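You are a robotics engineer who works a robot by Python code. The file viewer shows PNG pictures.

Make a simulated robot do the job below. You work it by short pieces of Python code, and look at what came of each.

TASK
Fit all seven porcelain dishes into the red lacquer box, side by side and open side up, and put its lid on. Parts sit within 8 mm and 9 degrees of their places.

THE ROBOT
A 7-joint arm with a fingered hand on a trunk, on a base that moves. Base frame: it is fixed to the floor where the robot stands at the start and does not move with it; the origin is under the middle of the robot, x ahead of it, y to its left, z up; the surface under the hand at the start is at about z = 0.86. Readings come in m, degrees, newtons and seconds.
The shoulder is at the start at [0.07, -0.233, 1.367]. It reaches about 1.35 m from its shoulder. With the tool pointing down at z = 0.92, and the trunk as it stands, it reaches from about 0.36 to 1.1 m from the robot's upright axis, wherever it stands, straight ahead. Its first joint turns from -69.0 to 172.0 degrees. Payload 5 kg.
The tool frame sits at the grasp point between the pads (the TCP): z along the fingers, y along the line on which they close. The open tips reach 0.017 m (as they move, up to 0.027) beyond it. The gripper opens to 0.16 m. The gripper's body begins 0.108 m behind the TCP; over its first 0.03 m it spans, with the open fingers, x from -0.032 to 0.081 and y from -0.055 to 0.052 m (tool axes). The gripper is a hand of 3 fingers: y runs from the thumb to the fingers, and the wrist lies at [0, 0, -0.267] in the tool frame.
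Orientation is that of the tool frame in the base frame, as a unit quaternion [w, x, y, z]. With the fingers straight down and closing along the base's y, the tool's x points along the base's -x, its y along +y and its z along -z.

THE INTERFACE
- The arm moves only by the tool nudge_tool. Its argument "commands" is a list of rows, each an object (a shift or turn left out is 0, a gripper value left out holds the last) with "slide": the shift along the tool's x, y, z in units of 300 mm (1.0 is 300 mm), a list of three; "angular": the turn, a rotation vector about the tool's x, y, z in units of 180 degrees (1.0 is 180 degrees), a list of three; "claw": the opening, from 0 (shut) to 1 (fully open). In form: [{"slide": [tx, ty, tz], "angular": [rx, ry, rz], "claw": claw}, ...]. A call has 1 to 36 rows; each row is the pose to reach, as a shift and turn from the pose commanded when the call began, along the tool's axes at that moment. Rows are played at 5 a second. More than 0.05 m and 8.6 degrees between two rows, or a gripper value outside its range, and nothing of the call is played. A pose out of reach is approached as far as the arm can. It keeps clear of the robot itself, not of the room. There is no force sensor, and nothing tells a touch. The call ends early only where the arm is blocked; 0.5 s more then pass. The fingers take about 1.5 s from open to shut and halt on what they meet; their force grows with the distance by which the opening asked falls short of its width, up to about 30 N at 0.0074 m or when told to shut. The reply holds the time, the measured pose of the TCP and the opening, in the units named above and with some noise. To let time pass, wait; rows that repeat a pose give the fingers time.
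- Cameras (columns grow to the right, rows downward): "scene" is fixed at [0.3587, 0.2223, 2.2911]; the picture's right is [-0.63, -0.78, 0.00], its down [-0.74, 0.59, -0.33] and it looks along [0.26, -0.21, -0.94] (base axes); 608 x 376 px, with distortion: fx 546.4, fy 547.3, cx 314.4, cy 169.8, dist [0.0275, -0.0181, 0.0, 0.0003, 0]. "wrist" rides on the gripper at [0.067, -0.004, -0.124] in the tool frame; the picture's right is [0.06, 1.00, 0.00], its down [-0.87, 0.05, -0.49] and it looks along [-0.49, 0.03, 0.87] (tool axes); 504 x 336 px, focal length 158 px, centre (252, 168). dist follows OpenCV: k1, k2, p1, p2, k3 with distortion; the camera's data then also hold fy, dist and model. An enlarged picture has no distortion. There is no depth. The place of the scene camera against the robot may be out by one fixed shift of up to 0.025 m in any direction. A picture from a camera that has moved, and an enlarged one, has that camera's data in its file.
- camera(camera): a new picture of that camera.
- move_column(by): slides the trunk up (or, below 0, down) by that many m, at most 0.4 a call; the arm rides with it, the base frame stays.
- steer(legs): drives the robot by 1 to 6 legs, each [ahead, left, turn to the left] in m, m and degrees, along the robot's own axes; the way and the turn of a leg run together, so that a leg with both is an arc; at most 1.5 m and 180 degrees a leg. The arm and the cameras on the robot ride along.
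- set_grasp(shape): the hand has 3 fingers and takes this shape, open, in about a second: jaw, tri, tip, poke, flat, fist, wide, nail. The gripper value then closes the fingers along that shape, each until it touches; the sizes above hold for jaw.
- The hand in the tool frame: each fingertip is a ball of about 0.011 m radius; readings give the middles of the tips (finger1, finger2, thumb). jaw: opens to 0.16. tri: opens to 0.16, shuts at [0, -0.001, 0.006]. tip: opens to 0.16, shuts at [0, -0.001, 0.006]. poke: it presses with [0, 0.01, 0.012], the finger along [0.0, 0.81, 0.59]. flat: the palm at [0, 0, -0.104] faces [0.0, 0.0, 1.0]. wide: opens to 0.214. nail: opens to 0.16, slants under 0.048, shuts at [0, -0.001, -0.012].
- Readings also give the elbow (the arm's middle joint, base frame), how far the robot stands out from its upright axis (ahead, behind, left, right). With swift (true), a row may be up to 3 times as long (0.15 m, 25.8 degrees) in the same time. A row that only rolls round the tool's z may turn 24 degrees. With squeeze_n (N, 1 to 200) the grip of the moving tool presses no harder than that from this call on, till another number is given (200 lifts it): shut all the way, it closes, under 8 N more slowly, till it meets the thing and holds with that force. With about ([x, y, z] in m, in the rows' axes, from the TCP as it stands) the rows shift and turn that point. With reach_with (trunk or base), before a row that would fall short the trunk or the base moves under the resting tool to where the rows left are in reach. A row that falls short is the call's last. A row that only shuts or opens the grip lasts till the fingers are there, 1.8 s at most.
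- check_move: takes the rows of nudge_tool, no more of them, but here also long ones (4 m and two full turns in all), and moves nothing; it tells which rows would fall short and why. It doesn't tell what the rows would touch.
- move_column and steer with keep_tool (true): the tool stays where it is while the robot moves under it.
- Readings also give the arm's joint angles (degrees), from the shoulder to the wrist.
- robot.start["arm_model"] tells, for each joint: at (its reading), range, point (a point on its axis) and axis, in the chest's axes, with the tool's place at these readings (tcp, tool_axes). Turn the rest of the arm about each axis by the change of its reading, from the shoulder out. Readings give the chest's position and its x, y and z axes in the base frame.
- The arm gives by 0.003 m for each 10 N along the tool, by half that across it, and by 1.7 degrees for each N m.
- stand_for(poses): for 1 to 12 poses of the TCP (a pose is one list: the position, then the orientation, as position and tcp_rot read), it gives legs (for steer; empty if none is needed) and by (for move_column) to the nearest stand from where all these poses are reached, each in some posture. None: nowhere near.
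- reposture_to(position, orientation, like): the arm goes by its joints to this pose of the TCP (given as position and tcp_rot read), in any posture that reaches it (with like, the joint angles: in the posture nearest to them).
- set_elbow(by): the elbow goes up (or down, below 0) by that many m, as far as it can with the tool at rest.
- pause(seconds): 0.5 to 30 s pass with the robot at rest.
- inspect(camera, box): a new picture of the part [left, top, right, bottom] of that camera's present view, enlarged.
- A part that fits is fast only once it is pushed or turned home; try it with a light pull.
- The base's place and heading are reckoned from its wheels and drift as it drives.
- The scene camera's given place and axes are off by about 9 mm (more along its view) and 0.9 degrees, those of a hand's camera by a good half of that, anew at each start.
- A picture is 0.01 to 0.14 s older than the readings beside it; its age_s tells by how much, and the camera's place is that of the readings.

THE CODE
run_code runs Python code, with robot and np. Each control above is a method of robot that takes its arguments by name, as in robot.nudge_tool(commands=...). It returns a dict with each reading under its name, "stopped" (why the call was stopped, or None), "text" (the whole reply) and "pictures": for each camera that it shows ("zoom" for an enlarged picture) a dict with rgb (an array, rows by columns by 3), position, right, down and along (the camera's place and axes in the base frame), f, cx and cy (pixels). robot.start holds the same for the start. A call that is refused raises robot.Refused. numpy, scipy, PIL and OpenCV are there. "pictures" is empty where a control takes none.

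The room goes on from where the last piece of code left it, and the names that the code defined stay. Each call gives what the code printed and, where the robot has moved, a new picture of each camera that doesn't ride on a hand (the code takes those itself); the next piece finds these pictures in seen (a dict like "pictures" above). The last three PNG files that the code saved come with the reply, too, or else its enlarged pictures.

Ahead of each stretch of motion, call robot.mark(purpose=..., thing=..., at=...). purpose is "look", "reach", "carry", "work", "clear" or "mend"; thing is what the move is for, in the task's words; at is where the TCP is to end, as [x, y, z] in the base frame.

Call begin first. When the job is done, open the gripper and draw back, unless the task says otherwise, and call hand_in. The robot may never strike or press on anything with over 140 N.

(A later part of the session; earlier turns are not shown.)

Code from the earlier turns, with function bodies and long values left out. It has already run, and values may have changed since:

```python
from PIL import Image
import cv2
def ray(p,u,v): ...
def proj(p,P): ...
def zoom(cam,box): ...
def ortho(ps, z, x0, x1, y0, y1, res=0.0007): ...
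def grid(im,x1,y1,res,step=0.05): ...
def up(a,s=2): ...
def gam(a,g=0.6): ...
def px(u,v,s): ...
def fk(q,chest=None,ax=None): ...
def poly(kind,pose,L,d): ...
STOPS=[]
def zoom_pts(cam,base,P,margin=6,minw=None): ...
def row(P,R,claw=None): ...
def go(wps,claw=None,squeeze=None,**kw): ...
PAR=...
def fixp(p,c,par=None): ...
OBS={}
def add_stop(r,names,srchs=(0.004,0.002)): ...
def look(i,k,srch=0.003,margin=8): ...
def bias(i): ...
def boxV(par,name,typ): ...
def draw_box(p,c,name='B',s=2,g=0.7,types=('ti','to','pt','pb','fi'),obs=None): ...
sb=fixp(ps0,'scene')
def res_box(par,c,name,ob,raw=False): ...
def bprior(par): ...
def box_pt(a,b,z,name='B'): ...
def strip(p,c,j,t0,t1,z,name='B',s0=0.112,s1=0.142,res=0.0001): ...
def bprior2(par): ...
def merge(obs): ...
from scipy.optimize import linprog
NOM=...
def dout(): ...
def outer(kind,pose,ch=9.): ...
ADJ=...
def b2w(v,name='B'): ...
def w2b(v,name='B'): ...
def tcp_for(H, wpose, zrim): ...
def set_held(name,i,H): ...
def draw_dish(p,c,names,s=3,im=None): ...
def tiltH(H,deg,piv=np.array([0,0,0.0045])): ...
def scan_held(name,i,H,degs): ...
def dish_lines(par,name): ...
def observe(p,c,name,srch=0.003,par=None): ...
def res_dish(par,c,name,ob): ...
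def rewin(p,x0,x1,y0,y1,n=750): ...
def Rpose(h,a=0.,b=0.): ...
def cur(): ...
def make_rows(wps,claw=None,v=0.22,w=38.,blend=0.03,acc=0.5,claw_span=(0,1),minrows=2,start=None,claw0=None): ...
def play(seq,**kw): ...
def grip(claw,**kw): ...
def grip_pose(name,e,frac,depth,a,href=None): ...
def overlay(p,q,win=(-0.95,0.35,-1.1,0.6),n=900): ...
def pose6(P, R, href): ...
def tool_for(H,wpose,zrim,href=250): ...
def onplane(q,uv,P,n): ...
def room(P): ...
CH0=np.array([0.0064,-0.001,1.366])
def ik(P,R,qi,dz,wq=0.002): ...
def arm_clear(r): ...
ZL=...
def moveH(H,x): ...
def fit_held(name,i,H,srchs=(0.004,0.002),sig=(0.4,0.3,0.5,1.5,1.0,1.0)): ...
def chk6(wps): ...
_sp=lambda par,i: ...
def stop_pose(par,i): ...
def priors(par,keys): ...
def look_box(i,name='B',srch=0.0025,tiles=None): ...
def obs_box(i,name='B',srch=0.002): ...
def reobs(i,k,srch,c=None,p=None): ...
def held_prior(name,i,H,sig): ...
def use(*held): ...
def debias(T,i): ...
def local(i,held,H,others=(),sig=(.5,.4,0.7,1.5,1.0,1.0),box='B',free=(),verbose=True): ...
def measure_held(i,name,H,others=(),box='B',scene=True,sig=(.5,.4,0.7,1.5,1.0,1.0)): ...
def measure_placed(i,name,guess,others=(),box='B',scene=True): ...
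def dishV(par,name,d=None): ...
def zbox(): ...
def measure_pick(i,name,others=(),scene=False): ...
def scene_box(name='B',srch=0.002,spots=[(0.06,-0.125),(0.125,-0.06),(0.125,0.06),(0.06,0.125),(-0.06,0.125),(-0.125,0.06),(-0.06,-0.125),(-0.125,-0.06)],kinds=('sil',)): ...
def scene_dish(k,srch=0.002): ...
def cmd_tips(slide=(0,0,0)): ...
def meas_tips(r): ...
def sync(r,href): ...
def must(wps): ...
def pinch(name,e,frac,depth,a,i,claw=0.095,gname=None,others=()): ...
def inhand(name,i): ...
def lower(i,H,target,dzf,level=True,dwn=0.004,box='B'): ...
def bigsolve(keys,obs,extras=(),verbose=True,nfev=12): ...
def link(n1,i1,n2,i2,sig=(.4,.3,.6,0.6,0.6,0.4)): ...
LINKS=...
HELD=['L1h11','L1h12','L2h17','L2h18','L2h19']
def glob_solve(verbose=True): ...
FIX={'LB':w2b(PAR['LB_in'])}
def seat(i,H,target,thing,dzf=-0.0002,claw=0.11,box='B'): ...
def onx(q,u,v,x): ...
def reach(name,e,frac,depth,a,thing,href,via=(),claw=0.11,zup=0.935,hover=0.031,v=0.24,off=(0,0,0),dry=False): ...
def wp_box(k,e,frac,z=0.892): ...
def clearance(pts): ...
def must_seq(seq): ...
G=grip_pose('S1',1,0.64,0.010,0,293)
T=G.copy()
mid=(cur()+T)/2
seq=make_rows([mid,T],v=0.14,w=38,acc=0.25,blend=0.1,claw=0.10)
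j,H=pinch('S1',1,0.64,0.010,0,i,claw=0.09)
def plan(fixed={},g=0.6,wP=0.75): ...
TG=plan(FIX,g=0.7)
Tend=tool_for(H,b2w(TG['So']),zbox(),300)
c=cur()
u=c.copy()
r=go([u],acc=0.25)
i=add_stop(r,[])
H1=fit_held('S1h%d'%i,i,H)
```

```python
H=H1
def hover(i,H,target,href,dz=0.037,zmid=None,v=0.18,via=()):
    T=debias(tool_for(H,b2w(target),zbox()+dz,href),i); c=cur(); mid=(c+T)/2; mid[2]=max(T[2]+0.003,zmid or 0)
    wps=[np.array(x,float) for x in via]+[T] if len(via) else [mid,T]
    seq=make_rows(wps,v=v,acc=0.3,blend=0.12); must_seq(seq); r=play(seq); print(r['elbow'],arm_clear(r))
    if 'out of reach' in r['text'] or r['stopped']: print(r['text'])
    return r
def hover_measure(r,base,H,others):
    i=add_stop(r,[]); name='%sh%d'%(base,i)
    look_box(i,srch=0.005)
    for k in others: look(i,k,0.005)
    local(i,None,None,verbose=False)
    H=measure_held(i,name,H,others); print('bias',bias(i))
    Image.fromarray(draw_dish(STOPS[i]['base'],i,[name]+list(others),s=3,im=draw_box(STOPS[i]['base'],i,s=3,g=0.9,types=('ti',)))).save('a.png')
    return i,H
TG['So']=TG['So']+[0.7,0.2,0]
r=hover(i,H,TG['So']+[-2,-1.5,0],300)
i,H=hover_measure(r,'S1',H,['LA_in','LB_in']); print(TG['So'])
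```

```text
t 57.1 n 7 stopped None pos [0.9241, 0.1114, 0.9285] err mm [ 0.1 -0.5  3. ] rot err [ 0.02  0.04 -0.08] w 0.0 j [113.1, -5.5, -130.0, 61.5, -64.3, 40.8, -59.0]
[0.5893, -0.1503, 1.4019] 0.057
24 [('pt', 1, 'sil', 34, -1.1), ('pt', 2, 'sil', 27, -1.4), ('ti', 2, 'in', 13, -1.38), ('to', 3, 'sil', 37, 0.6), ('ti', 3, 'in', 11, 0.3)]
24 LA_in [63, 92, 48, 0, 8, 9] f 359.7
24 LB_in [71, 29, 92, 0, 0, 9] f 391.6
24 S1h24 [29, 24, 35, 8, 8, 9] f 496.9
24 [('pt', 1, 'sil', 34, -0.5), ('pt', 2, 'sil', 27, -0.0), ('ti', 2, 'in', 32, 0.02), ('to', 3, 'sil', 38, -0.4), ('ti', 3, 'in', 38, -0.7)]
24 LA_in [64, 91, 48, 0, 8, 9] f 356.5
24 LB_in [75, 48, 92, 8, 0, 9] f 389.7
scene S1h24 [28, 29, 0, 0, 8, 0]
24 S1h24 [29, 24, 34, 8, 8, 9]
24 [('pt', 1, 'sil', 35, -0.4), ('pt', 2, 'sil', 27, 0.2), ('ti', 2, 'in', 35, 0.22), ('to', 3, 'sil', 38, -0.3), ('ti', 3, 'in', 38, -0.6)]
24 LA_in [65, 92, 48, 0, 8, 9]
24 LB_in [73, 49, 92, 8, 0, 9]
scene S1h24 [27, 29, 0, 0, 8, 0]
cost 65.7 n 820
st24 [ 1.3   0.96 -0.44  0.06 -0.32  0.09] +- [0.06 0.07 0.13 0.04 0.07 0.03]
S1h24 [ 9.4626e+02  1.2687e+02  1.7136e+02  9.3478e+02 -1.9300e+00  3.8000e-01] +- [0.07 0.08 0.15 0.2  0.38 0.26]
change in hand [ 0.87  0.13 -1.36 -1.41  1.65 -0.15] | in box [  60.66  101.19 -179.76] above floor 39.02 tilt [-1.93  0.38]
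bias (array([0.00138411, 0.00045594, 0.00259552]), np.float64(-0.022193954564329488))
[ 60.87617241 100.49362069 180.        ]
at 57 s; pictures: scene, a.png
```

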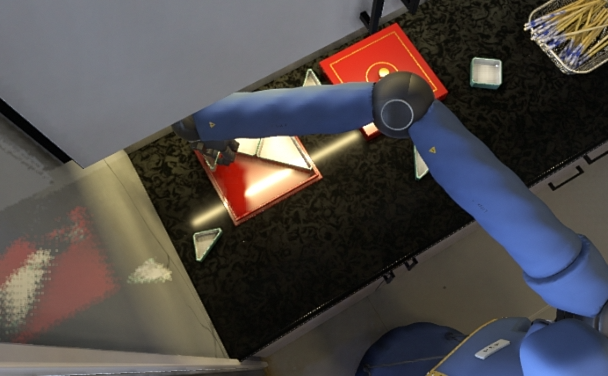

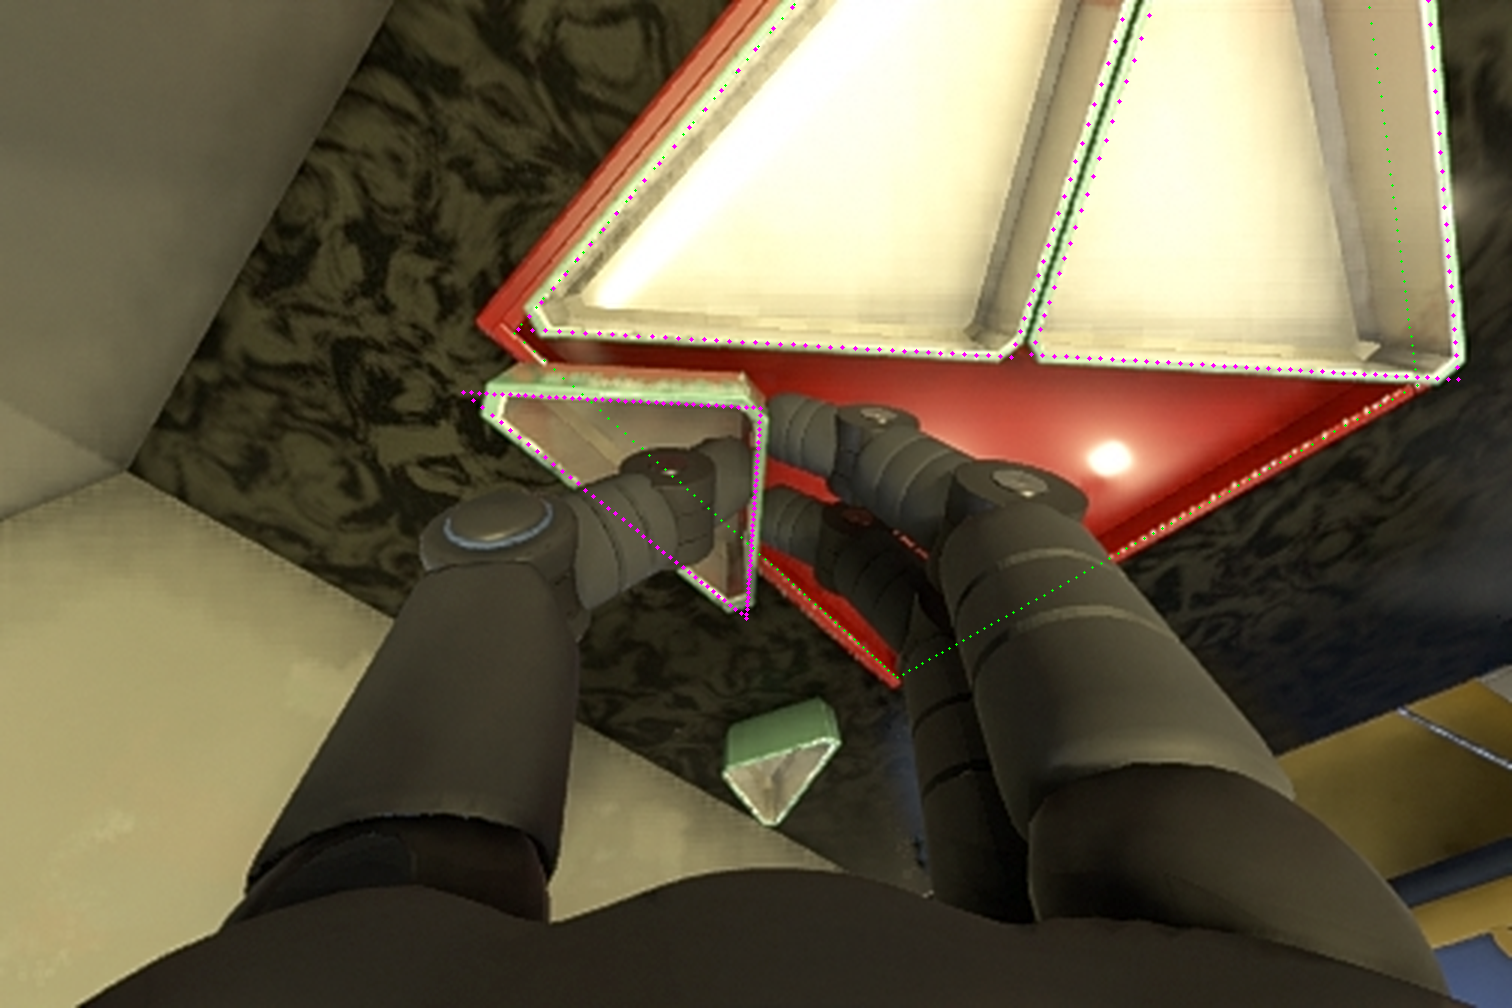

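```python
LINKS+=[link('S1g',22,'S1h23',23,(.3,.3,.4,2,.6,.4)),link('S1h23',23,'S1h24',24,(.3,.3,.3,.6,.4,.3))]; HELD+=['S1h23','S1h24']
glob_solve()
for n in range(18,25): print(n,PAR['st%d'%n].round(2))
print([f(PAR).round(1) for f,_ in LINKS[-2:]])
print(w2b(PAR['LB_in']),w2b(PAR['LA_in']),w2b(PAR['S1h24'][:3]),PAR['S1h24'][3]-zbox()*1000,PAR['S1h24'][4:])
Image.fromarray(overlay(STOPS[23]['pics']['S1h23'],STOPS[24]['pics']['S1h24'],win=(-0.75,0.25,-0.45,0.35),n=900)).save('a.png')
Image.fromarray(draw_dish(STOPS[24]['pics']['scene'],'scene',['S1h24','LA_in','LB_in'],s=2)).save('b.png')
```

```text
cost 693.7 11988
m1 [-2.59 -0.31 -1.8  -0.32  0.33  0.31] +- [0.2  0.26 0.41 0.04 0.05 0.05]
sc [-3.93 20.45 -7.07  0.35  0.    0.45] +- [1.4  1.39 1.26 0.05 0.06 0.05]
geo [240.82   3.26 890.4 ] +- [0.3  0.04 0.44]
bgeo [242.12   6.23 270.71 880.87 866.55 860.26] +- [0.31 0.11 0.29 0.47 0.54 0.53]
dz [5.8] +- [0.14]
bs [-1.44  2.23 -0.18] +- [0.45 0.78 0.06]
B [870.88  35.63  -8.85] +- [0.28 0.28 0.07]
LB_in [860.68 -45.22  -8.81] +- [0.29 0.29 0.06]
LA_in [951.75  22.47  81.16] +- [0.3  0.3  0.07]
s 14
worst [(('scene', 'LA_in'), 0.72), (('scene', 'L1h12'), 0.65), ((3, 'L1g'), 0.64), ((19, 'LB_in'), 0.64), (('scene', 'S1h24'), 0.56), ((6, 'L1b'), 0.54)]
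18 [ 1.24 -0.77  0.22 -0.02  0.1  -0.05]
19 [-0.67  0.23  0.56 -0.05  0.04 -0.27]
20 [-0.09  0.4  -0.22 -0.09  0.08  0.02]
21 [ 0.15 -0.38 -0.24 -0.09 -0.1  -0.05]
22 [ 0.09 -0.77  0.11 -0.   -0.09  0.03]
23 [ 0.63 -0.01  0.14 -0.08 -0.02 -0.02]
24 [ 1.06  0.2  -0.33  0.05 -0.22  0.15]
[array([ 0.2,  0.7, -1.2,  0.7,  1.1,  0.4]), array([ 1.1, -0.2, -0.6, -0.5,  1.9, -0.2])]
[ 2.37160380e+00 -8.14564694e+01  4.77301505e-02] [81.93513956 -0.55693102 90.01045946] [  60.66092433  101.1133082  -179.86775516] 38.582288676860685 [-1.30576608  0.21471246]
at 57 s; pictures: a.png, b.png
```

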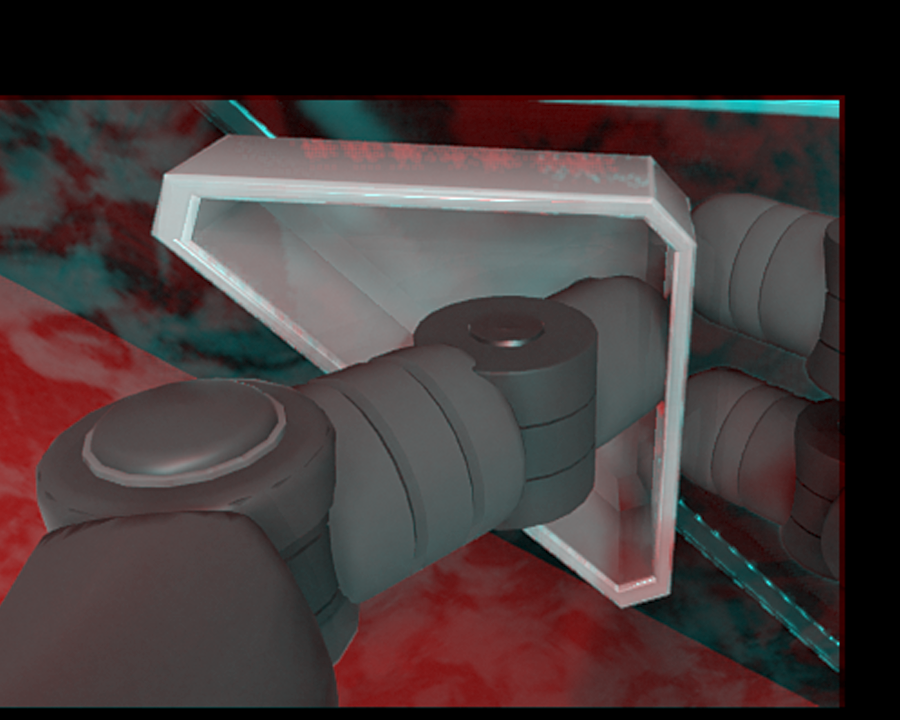

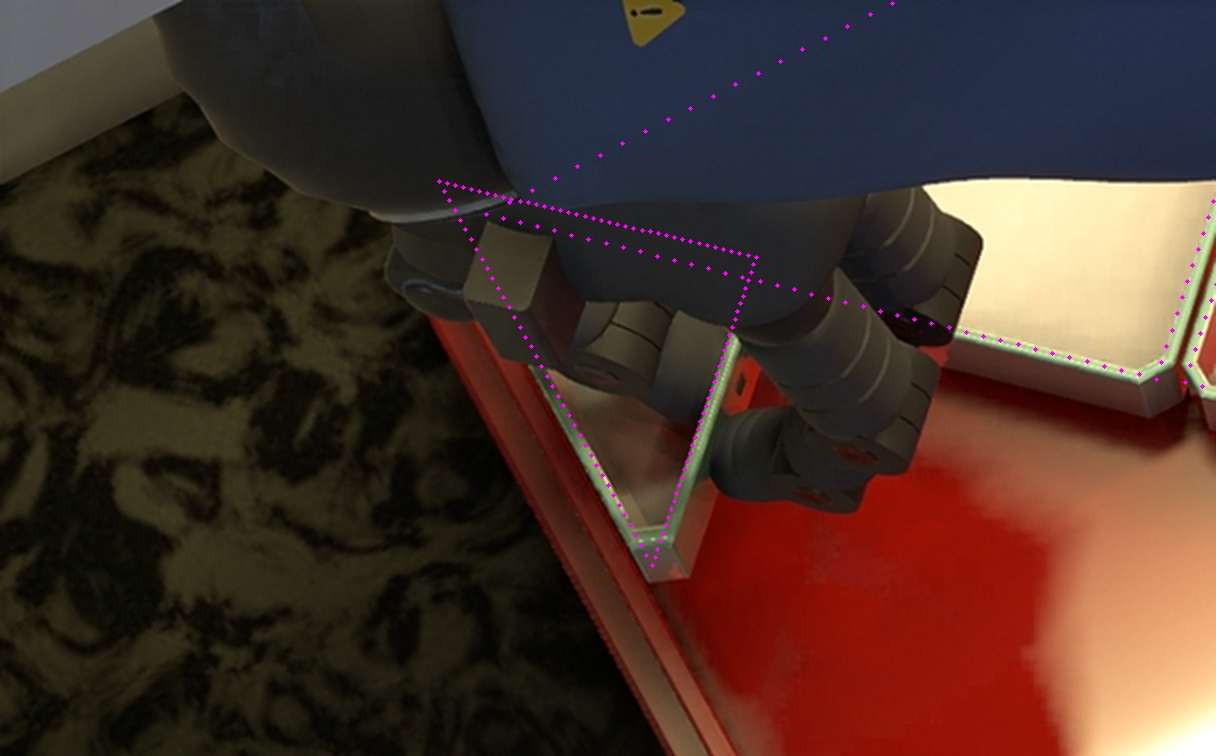

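```python
del OBS[('scene','S1h24')]
H=local(24,'S1h24',H1,sig=(.3,.3,.3,.6,.4,.3))
r=lower(24,H,TG['So']+[-1.5,-1.3,0],0.003)
i=add_stop(r,[]); name='S1h%d'%i
H=measure_held(i,name,H,['LA_in','LB_in'],scene=False,sig=(.3,.3,.3,.6,.4,.3)); print(bias(i),TG['So'])
Image.fromarray(draw_dish(STOPS[i]['pics'][name],i,[name,'LA_in'],s=2)).save('a.png')
```

```text
cost 27.7 n 756
st24 [ 1.02  0.39 -0.53  0.01 -0.08  0.14] +- [0.07 0.08 0.13 0.04 0.06 0.03]
S1h24 [ 9.4604e+02  1.2673e+02  1.7102e+02  9.3379e+02 -3.0000e-01 -3.2000e-01] +- [0.1  0.12 0.15 0.23 0.33 0.25]
change in hand [ 0.24 -0.53  0.19  0.17  0.5   0.11] | in box [ 60.25 101.58 179.87] above floor 37.59 tilt [-0.3  -0.32]
[-0.0012 -0.0022 -0.0346  0.1274 -0.0802 -0.4268]
t 58.6 n 5 stopped None pos [0.9232, 0.108, 0.8926] err mm [ 0.4 -1.7  1.7] rot err [-0.05 -0.1   0.21] w 0.0 j [109.5, -4.4, -127.4, 61.1, -65.9, 36.9, -60.3]
25 S1h25 [29, 27, 35, 8, 8, 9] f 500.0
25 [('pt', 1, 'sil', 30, -0.2), ('to', 2, 'sil', 38, -1.75), ('ti', 2, 'in', 34, -1.37), ('to', 3, 'sil', 37, -0.0), ('ti', 3, 'in', 37, -0.3)]
25 LA_in [55, 91, 42, 0, 8, 9] f 287.0
25 LB_in [0, 38, 78, 0, 0, 0] f 380.4
25 S1h25 [29, 29, 35, 8, 8, 9]
25 [('pt', 1, 'sil', 30, -0.4), ('to', 2, 'sil', 43, -0.2), ('ti', 2, 'in', 44, 0.03), ('to', 3, 'sil', 38, -0.1), ('ti', 3, 'in', 37, -0.4)]
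25 LA_in [54, 92, 40, 0, 8, 9]
25 LB_in [0, 40, 77, 0, 0, 9]
cost 31.1 n 657
st25 [ 0.26  1.85 -0.26 -0.05 -0.13 -0.09] +- [0.06 0.06 0.11 0.06 0.07 0.03]
S1h25 [ 9.4443e+02  1.2476e+02  1.7100e+02  8.9799e+02  9.0000e-02 -7.0000e-02] +- [0.1  0.11 0.15 0.22 0.31 0.25]
change in hand [ 0.01 -0.06  0.18  0.24  0.15  0.09] | in box [ 58.96  99.4  179.86] above floor 1.79 tilt [ 0.09 -0.07]
(array([0.00066702, 0.0001876 , 0.00142525]), np.float64(-0.12261063559185459)) [ 60.87617241 100.49362069 180.        ]
at 59 s; pictures: scene, a.png
```

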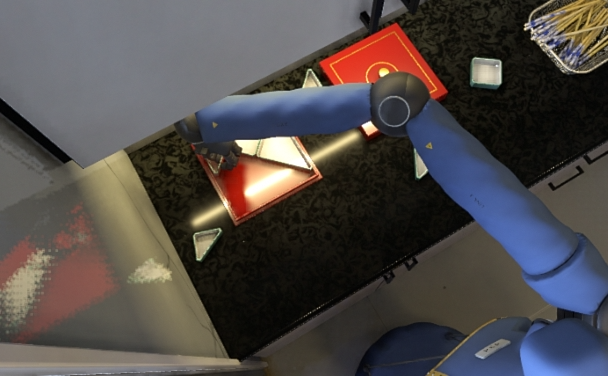

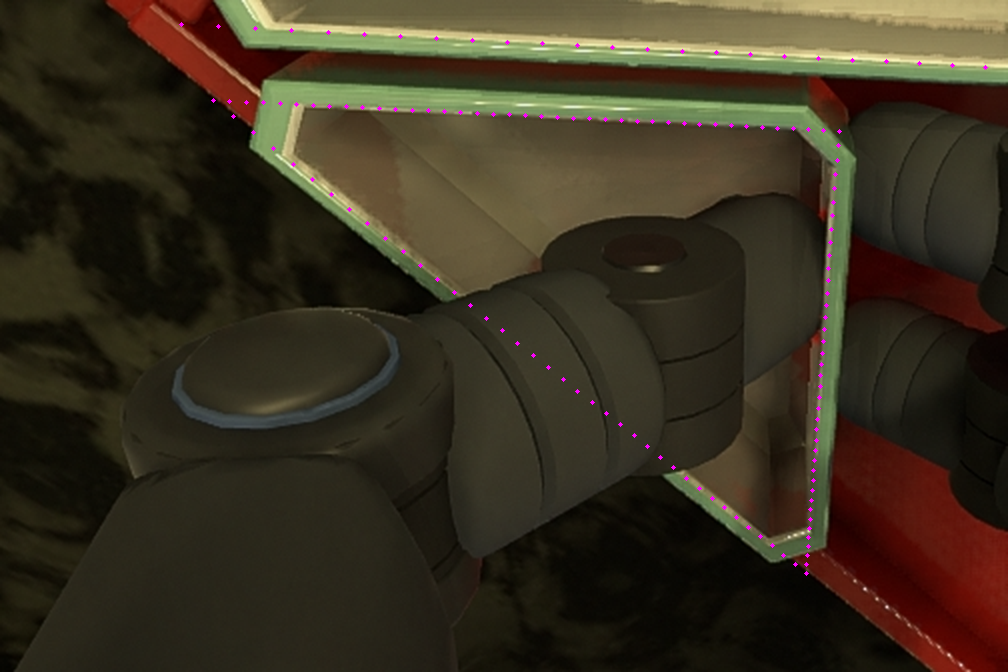

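```python
r=seat(i,H,TG['So'],'small triangular porcelain dish',claw=0.08)
i=add_stop(r,[])
measure_placed(i,'So_in',b2w(TG['So']),['LA_in','LB_in'],scene=False); print(TG['So'])
FIX={'LB':w2b(PAR['LB_in']),'LA':w2b(PAR['LA_in']),'So':w2b(PAR['So_in'])}; TG=plan(FIX,g=0.7)
for zq in (0.93,0.95):
    try: reach('Q',0,0.5,0.010,1.5,'square porcelain dish',224,via=[(0.70,-0.12,0.95,265,0,0)],zup=zq,dry=True); print('ok')
    except RuntimeError as e: print(e)
zq_=ZL[0]; o=ortho([fixp(zq_,'scene')],0.90,0.62,1.02,-0.62,-0.2,0.0005); Image.fromarray(grid(o,1.02,-0.2,0.0005)).save('a.png')
Image.fromarray(up(ZL[1]['rgb'],2)).save('b.png')
```

```text
final shift [ 0.0021  0.0007 -0.002   0.1421  0.      0.    ]
t 59.5 n 3 stopped None pos [0.9248, 0.1111, 0.8913] err mm [-0.1  0.7  2.4] rot err [ 0.   -0.01  0.35] w 0.0 j [109.3, -4.8, -127.6, 60.4, -65.8, 37.1, -60.5]
t 60.6 n 1 stopped None pos [0.9248, 0.1112, 0.8915] err mm [-0.1  0.8  2.6] rot err [ 0.   -0.01  0.35] w 0.0135 j [109.3, -4.7, -127.6, 60.4, -65.8, 37.1, -60.5]
26 So_in [29, 22, 35, 8, 6, 9] f 519.6
26 [('pt', 1, 'sil', 29, -0.8), ('to', 2, 'sil', 44, -0.5), ('ti', 2, 'in', 36, -0.17), ('to', 3, 'sil', 34, 0.2), ('ti', 3, 'in', 35, -0.1)]
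26 LA_in [53, 92, 42, 0, 8, 9] f 281.9
26 LB_in [0, 40, 73, 0, 0, 9] f 373.2
26 So_in [29, 23, 35, 8, 6, 8]
26 [('pt', 1, 'sil', 29, -0.4), ('to', 2, 'sil', 45, -0.2), ('ti', 2, 'in', 43, 0.13), ('to', 3, 'sil', 35, -0.1), ('ti', 3, 'in', 36, -0.4)]
26 LA_in [54, 92, 42, 0, 8, 9]
26 LB_in [0, 41, 73, 0, 0, 9]
cost 25.5 n 637
st26 [ 0.67  0.24 -0.11 -0.03 -0.24 -0.08] +- [0.06 0.06 0.09 0.05 0.06 0.03]
So_in [946.44 126.54 171.28] +- [0.09 0.08 0.12]
So_in in box [  60.67  101.46 -179.86]
[ 60.87617241 100.49362069 180.        ]
play 3.0 [('Q', 'So', 3.8), ('Q', 'LA', 0.7), ('Si', 'Q', 0.7), ('Si', 'LB', 3.9), ('P', 'w', 2.3), ('P', 'Si', 2.3), ('P', 'LB', 1.7), ('M', 'w', 3.0), ('M', 'w', 3.0), ('M', 'Q', 3.0), ('M', 'P', 3.0)]
{'LB': [2.4, -1.2], 'LA': [1.7, -0.6], 'So': [0.5, 1.1], 'Q': [1.5, -2.6], 'Si': [0.8, 0.0], 'P': [0.6, -3.5], 'M': [1.3, -1.3]}
grip [  0.6332  -0.6135   0.8854 224.152    1.5      0.    ]
ok
grip [  0.6332  -0.6135   0.8854 224.152    1.5      0.    ]
ok
at 61 s; pictures: scene, a.png, b.png
```

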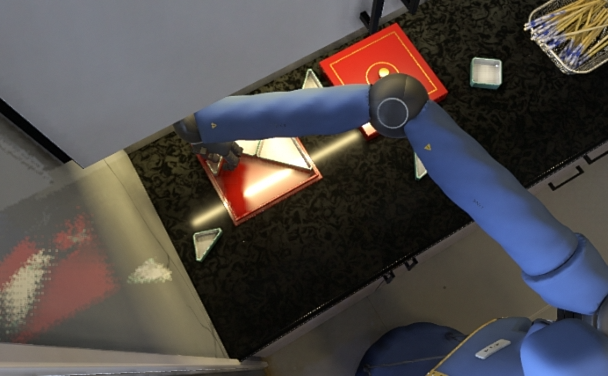

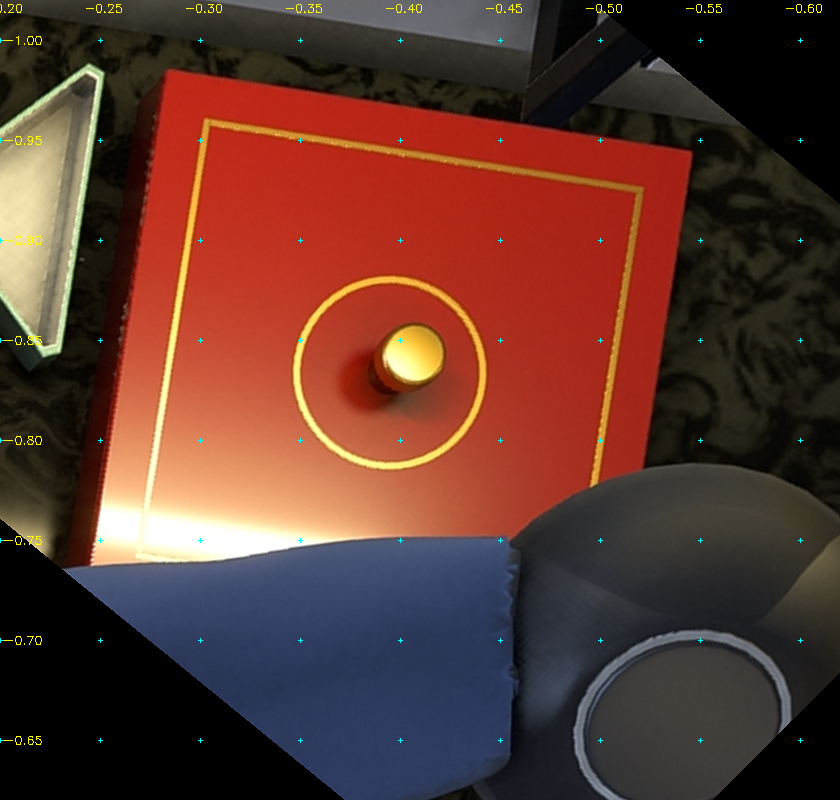

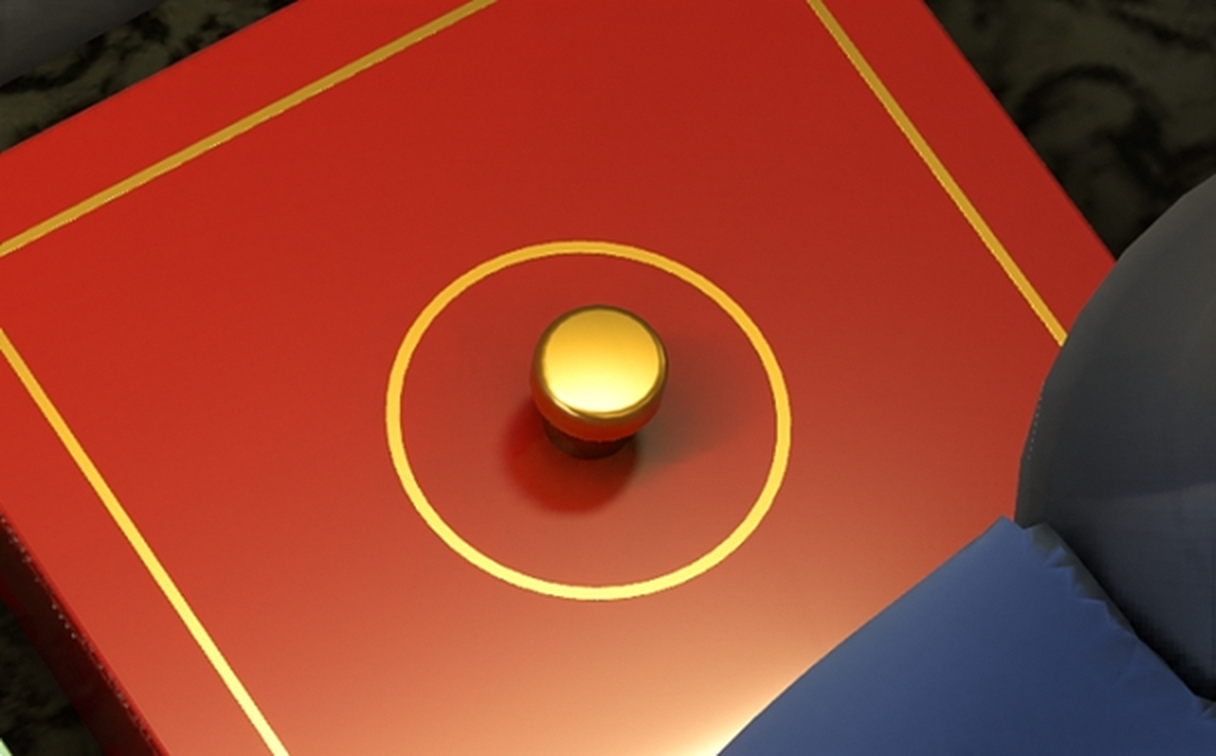

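```python
G=grip_pose('Q',1,0.5,0.010,1.0,310); print(G)
def reach2(G,thing,zup=0.94,hover=0.033,claw=0.11,via=(),v=0.24,off=np.array([0.0003,0,0.001]),w=38):
    T=G.copy(); T[2]+=hover; T[:3]-=off
    c=cur(); u=c.copy(); u[2]=zup; wq=T.copy(); wq[2]=max(T[2]+0.01,zup)
    seq=make_rows([u]+[np.array(x,float) for x in via]+[wq,T],claw=claw,claw_span=(0.25,0.8),v=v,w=w,blend=[0.018]+[0.1]*len(via)+[0.04],acc=0.45)
    must_seq(seq+([(G,None)] if len(seq)<36 else []))
    robot.mark(purpose='reach',thing=thing,at=[float(x) for x in G[:3]])
    r=play(seq); print('elbow',r['elbow'],arm_clear(r))
    if 'out of reach' in r['text'] or r['stopped']: print(r['text'])
    return r
# elbow along the way, by the model
q=np.array(r['joint angles']); c=cur()
for f in np.linspace(0,1,7):
    p=c+(G-c)*f; p[2]=0.945; q,e=ik(p[:3],Rpose(*p[3:]),q,-0.16); pts=fk(q,CH0+[0,0,-0.16])[2]; print(q.round(0),round(e,1),pts[3].round(2),round(clearance(pts),3))
```

```text
[  0.63242616  -0.67110643   0.88538841 314.15197103   1.
   0.        ]
[ 112.   -5. -127.   58.  -69.   40.  -64.] 0.0 [ 0.6  -0.15  1.39] 0.053
[ 116.   11. -125.   80.  -66.   32.  -61.] 0.0 [ 0.58 -0.3   1.43] 0.034
[ 120.   24. -128.   93.  -65.   27.  -63.] 0.0 [ 0.54 -0.43  1.45] 0.039
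[ 124.   37. -132.  102.  -66.   23.  -70.] 0.0 [ 0.47 -0.54  1.45] 0.057
[ 130.   49. -137.  106.  -69.   20.  -81.] 0.0 [ 0.39 -0.64  1.43] 0.076
[ 136.   61. -143.  105.  -74.   17.  -96.] 0.0 [ 0.29 -0.71  1.4 ] 0.088
[ 144.   72. -147.  100.  -82.   14. -113.] 0.0 [ 0.21 -0.76  1.34] 0.093
at 61 s; pictures: none, as the robot has not moved
```

```python
r=reach2(G,'square porcelain dish',zup=0.945,v=0.23)
i=add_stop(r,[]); look(i,'Q',0.008); local(i,None,None,free=['Q'],verbose=False); reobs(i,'Q',0.002); local(i,None,None,free=['Q']); print(bias(i))
Image.fromarray(draw_dish(STOPS[i]['base'],i,['Q'],s=3)).save('a.png')
OBS[('scene','B',2)]=scene_box()
for k in ('LB_in','LA_in','So_in'): zs=scene_dish(k)
zb=zoom_pts('scene',sb,boxV(PAR,'B','pt'),margin=3); Image.fromarray(draw_dish(zb,'scene',['LB_in','LA_in','So_in'],s=2.5)).save('b.png')
```

```text
t 66.1 n 23 stopped None pos [0.6349, -0.6719, 0.9207] err mm [ 2.8 -0.8  3.3] rot err [-0.04  0.21 -0.2 ] w 0.0181 j [141.2, 72.9, -144.9, 101.0, -81.7, 11.8, -112.1]
elbow [0.2078, -0.765, 1.3321] 0.111
27 Q [10, 38, 38, 34, 0, 9, 9, 8] f 555.9
27 Q [9, 38, 38, 34, 0, 9, 9, 9]
cost 12.6 n 346
st27 [-1.53 -0.92  0.49 -0.09 -0.02  0.01] +- [0.09 0.1  0.15 0.08 0.07 0.07]
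Q [ 661.64 -642.76 -135.85] +- [0.05 0.05 0.1 ]
(array([ 0.00124686, -0.00171213,  0.00380139]), np.float64(0.19246751192935108))
scene box [('pt', 0, 'sil', 149, 0.2), ('pt', 2, 'sil', 143, -0.0), ('pb', 3, 'sil', 145, 0.1)]
scene LB_in [100, 92, 88, 8, 8, 9]
scene LA_in [118, 87, 90, 8, 7, 9]
scene So_in [56, 35, 35, 8, 8, 9]
at 66 s; pictures: scene, a.png, b.png
```

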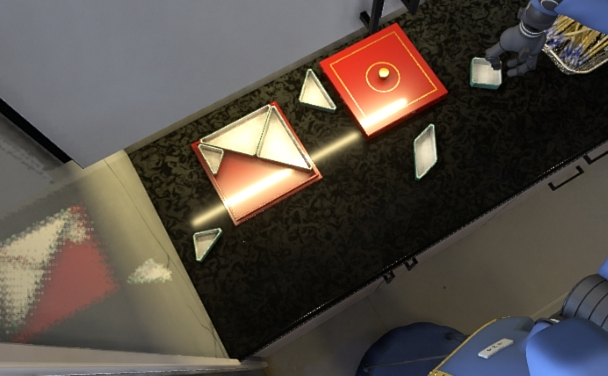

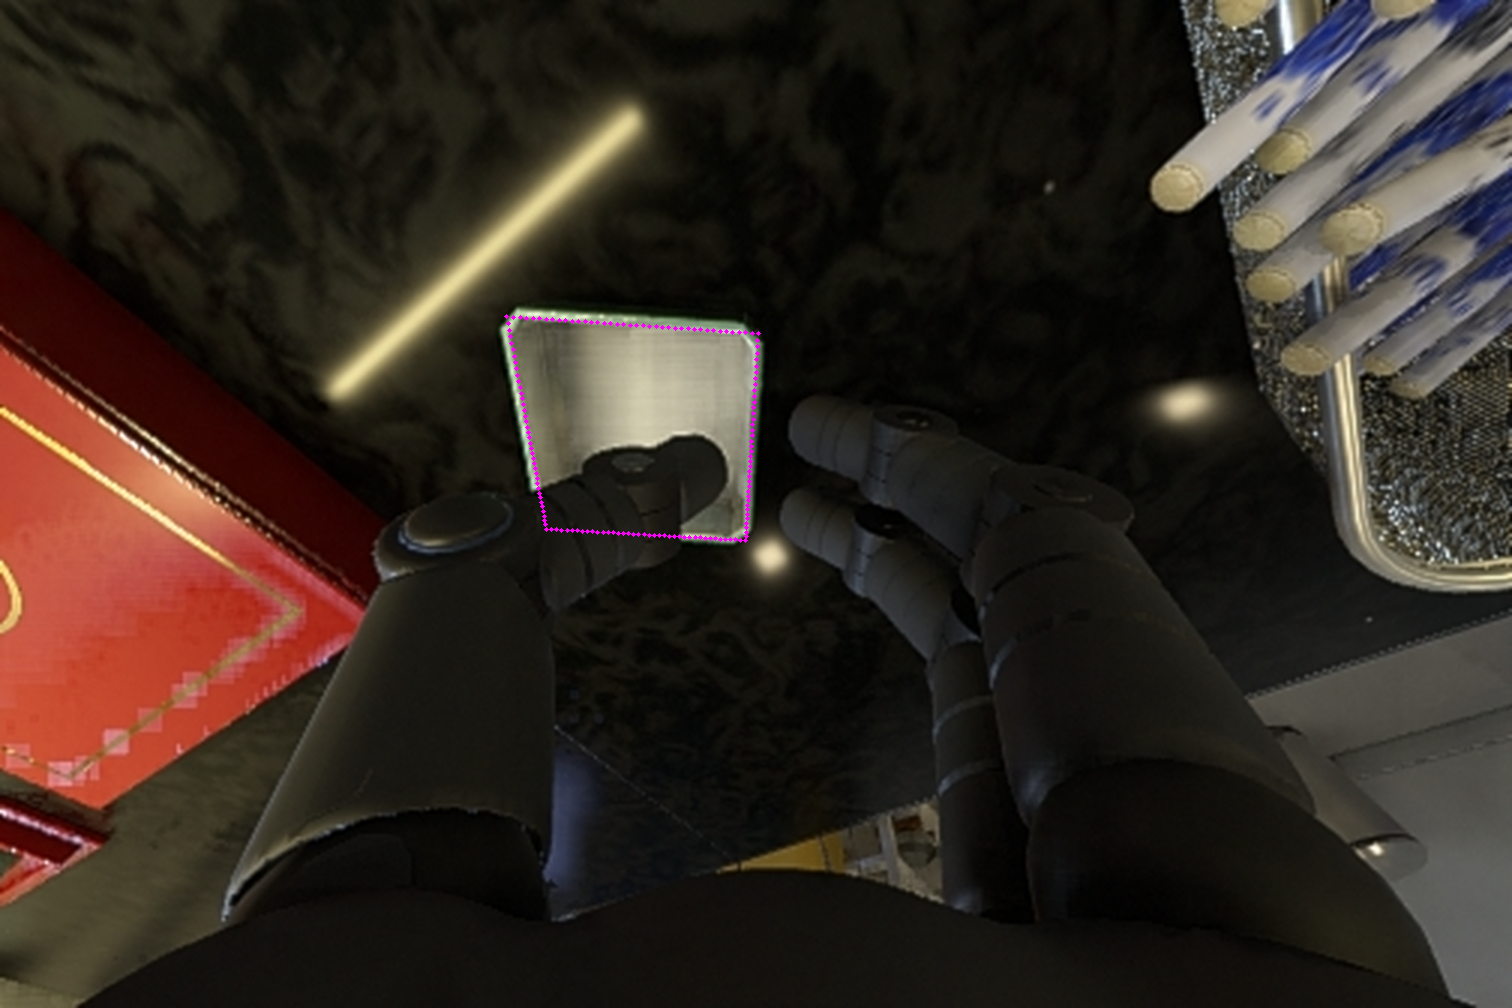

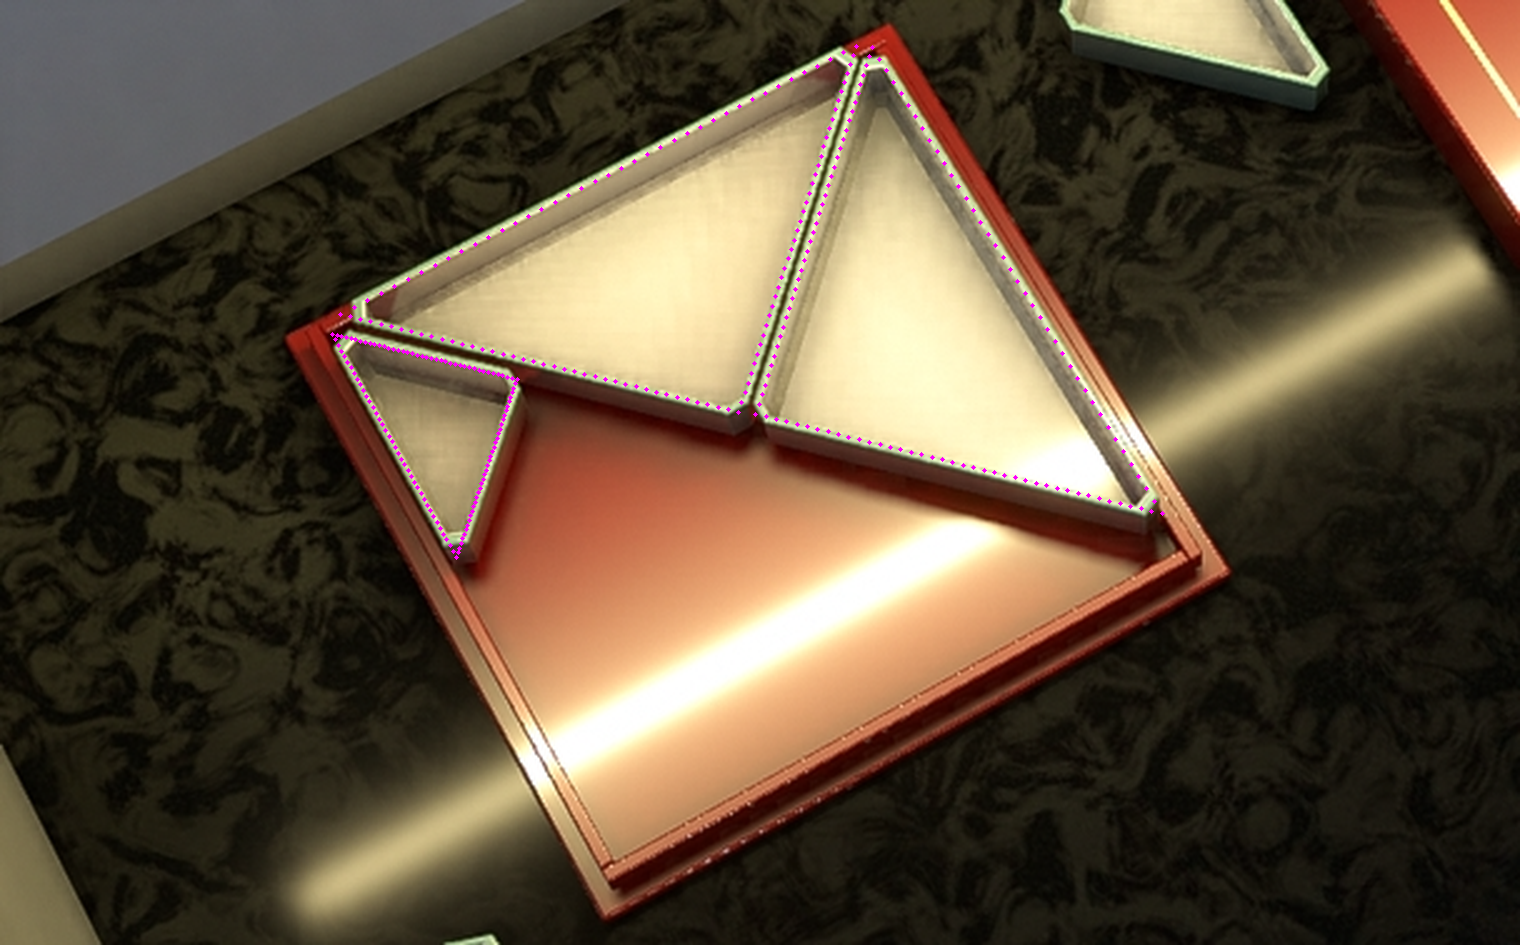

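```python
zc=zoom('scene',[490,0,608,90]); Image.fromarray(gam(up(zc['rgb'],2.5),0.8)).save('a.png')
bw=fixp(STOPS[i]['base'],i); P_,R_=stop_pose(PAR,i); qc=fixp(zc,'scene'); im=gam(up(zc['rgb'],2.5),0.8).copy()
for n,(u,v) in enumerate([(1177,187),(1285,150),(1260,230),(1355,230),(1270,283),(1305,357),(1380,362),(1410,388)]):
    d=ray(bw,*px(u,v,3)); out=[]
    for t in (0.08,0.10,0.12,0.14):
        X=bw['position']+d*t; out.append((R_.T@(X-P_)).round(3).tolist()); uv,_=proj(qc,X); cv2.circle(im,(int(uv[0]*2.5),int(uv[1]*2.5)),4,[(255,0,0),(0,255,0),(0,255,255),(255,0,255)][int(round((t-0.08)/0.02))],-1)
    print(n,out)
Image.fromarray(im).save('a.png')
```

```text
0 [[0.072, 0.043, -0.062], [0.074, 0.055, -0.046], [0.076, 0.067, -0.03], [0.077, 0.079, -0.014]]
1 [[0.075, 0.049, -0.067], [0.078, 0.062, -0.052], [0.08, 0.075, -0.038], [0.083, 0.089, -0.023]]
2 [[0.068, 0.05, -0.067], [0.069, 0.064, -0.053], [0.07, 0.077, -0.038], [0.071, 0.091, -0.023]]
3 [[0.068, 0.055, -0.072], [0.069, 0.07, -0.059], [0.07, 0.085, -0.045], [0.071, 0.099, -0.032]]
4 [[0.063, 0.052, -0.069], [0.063, 0.066, -0.055], [0.063, 0.081, -0.041], [0.062, 0.095, -0.027]]
5 [[0.056, 0.056, -0.074], [0.054, 0.071, -0.061], [0.052, 0.086, -0.048], [0.05, 0.101, -0.035]]
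6 [[0.057, 0.059, -0.078], [0.055, 0.075, -0.066], [0.053, 0.091, -0.054], [0.051, 0.107, -0.042]]
7 [[0.055, 0.061, -0.08], [0.053, 0.077, -0.069], [0.051, 0.093, -0.057], [0.048, 0.11, -0.046]]
at 66 s; pictures: a.png
```

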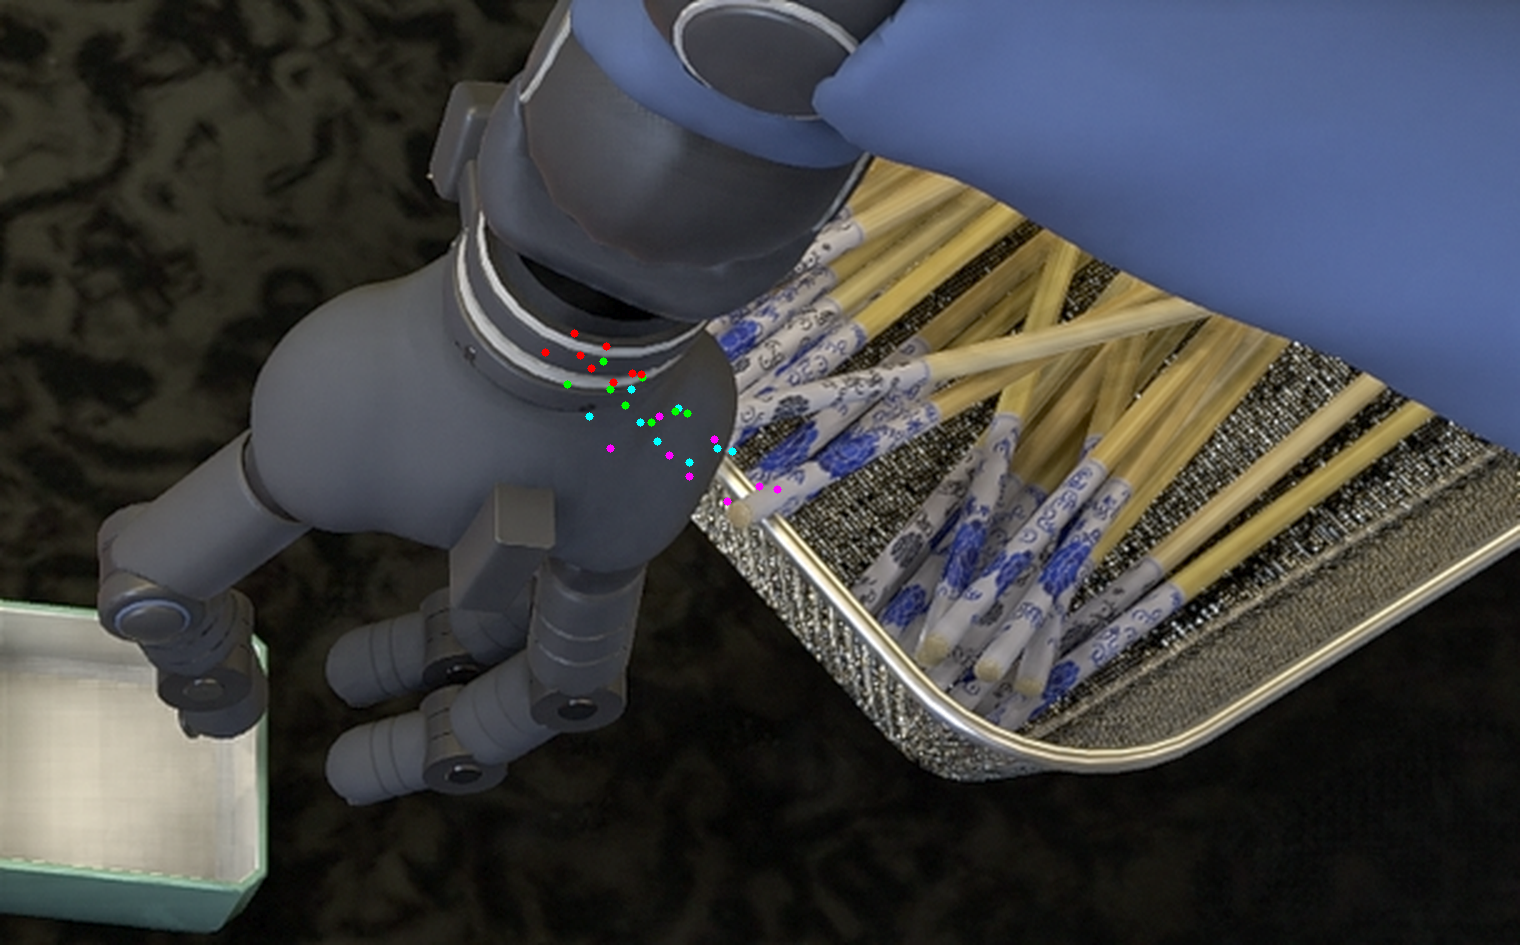

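```python
j,H=pinch('Q',1,0.5,0.010,1.0,i,claw=0.095)
glob_solve()
FIX={'LB':w2b(PAR['LB_in']),'LA':w2b(PAR['LA_in']),'So':w2b(PAR['So_in'])}; TG=plan(FIX,g=0.7)
H=inhand('Qg',j)
TQ=TG['Q']+[0,0,180]   # gripped wall faces the inner small triangle's place
Tend=tool_for(H,b2w(TQ),zbox(),300); print(Tend)
robot.mark(purpose='carry',thing='square porcelain dish',at=[float(a) for a in Tend[:3]])
c=cur(); u=c.copy(); u[:3]+=[0.0,0.006,0.045]; must([u])
r=go([u],acc=0.25)
i=add_stop(r,[])
H1=fit_held('Qh%d'%i,i,H)
Image.fromarray(overlay(STOPS[j]['pics']['Qg'],STOPS[i]['pics']['Qh%d'%i],win=(-0.85,0.25,-0.55,0.35),n=900)).save('a.png')
```

```text
t 68.4 n 5 stopped None pos [0.6335, -0.669, 0.8841] err mm [2.3 0.4 2.5] rot err [0.06 0.06 0.  ] w 0.0002 j [134.7, 74.5, -140.6, 101.1, -80.0, 9.4, -111.4]
[[0.0155, 0.0093, 0.0066], [-0.0152, 0.0088, 0.006], [0.0, -0.0108, 0.003]]
28 Qg [22, 37, 36, 24, 0, 9, 0, 8] f 449.1
28 Qg [21, 38, 35, 24, 0, 9, 9, 6]
cost 10.0 n 154
st28 [ 0.09 -0.85  0.56  0.04  0.07  0.07] +- [0.46 0.81 0.13 0.08 0.07 0.09]
Qg [ 662.86 -641.64 -135.36] +- [0.47 0.82 0.17]
moved [1.22 1.12 0.49] in hand [ -0.1 -40.8  -4.9]
cost 739.0 14214
m1 [-2.56 -0.5  -1.73 -0.33  0.34  0.3 ] +- [0.18 0.22 0.4  0.04 0.04 0.04]
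sc [-3.63 18.3  -7.31  0.31 -0.05  0.4 ] +- [1.37 1.21 1.07 0.05 0.05 0.03]
geo [240.45   3.23 890.46] +- [0.23 0.03 0.42]
bgeo [242.04   6.24 270.69 880.8  866.32 860.15] +- [0.27 0.1  0.23 0.44 0.51 0.5 ]
dz [5.98] +- [0.13]
bs [-1.34  1.53 -0.14] +- [0.45 0.74 0.06]
B [871.04  35.46  -8.81] +- [0.23 0.22 0.05]
LB_in [860.84 -45.29  -8.79] +- [0.22 0.21 0.05]
LA_in [951.95  22.11  81.12] +- [0.23 0.22 0.05]
So_in [946.82 126.1  171.31] +- [0.24 0.23 0.09]
s 11
worst [(('scene', 'L1h12'), 0.65), ((19, 'LB_in'), 0.65), ((3, 'L1g'), 0.64), (('scene', 'L2h19'), 0.56), ((0, 'L1'), 0.54), ((6, 'L1b'), 0.54)]
play 3.12 [('Q', 'So', 3.8), ('Q', 'LA', 0.7), ('Si', 'Q', 0.7), ('Si', 'LB', 3.7), ('P', 'w', 2.3), ('P', 'Si', 2.3), ('P', 'LB', 1.4), ('M', 'w', 3.1), ('M', 'w', 3.1), ('M', 'Q', 3.1), ('M', 'P', 3.1)]
{'LB': [2.3, -1.2], 'LA': [1.8, -0.8], 'So': [0.9, 1.0], 'Q': [1.8, -2.6], 'Si': [1.0, 0.0], 'P': [0.6, -3.8], 'M': [1.3, -1.3]}
[ 8.48343492e-01  6.84181697e-02  8.90640987e-01  3.05423966e+02
  1.23679308e+00 -6.62987737e-02]
t 69.7 n 5 stopped None pos [0.6322, -0.6641, 0.9278] err mm [ 1.  -0.7  1.2] rot err [0.06 0.06 0.  ] w 0.0001 j [137.2, 74.4, -138.2, 101.5, -84.6, 10.9, -111.2]
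29 Qh29 [21, 34, 38, 24, 0, 9, 9, 9] f 453.0
Qh29 change in hand [-0.1   0.03 -0.11  0.57 -0.02 -0.11] +- [0.13 0.07 0.29 0.26 0.22 0.15] cost 6.9 [21, 34, 37, 23, 0, 9, 9, 9] world [ 6.614e+02 -6.358e+02  2.248e+02  9.341e+02  4.000e-01 -3.000e-01]
at 70 s; pictures: scene, a.png
```

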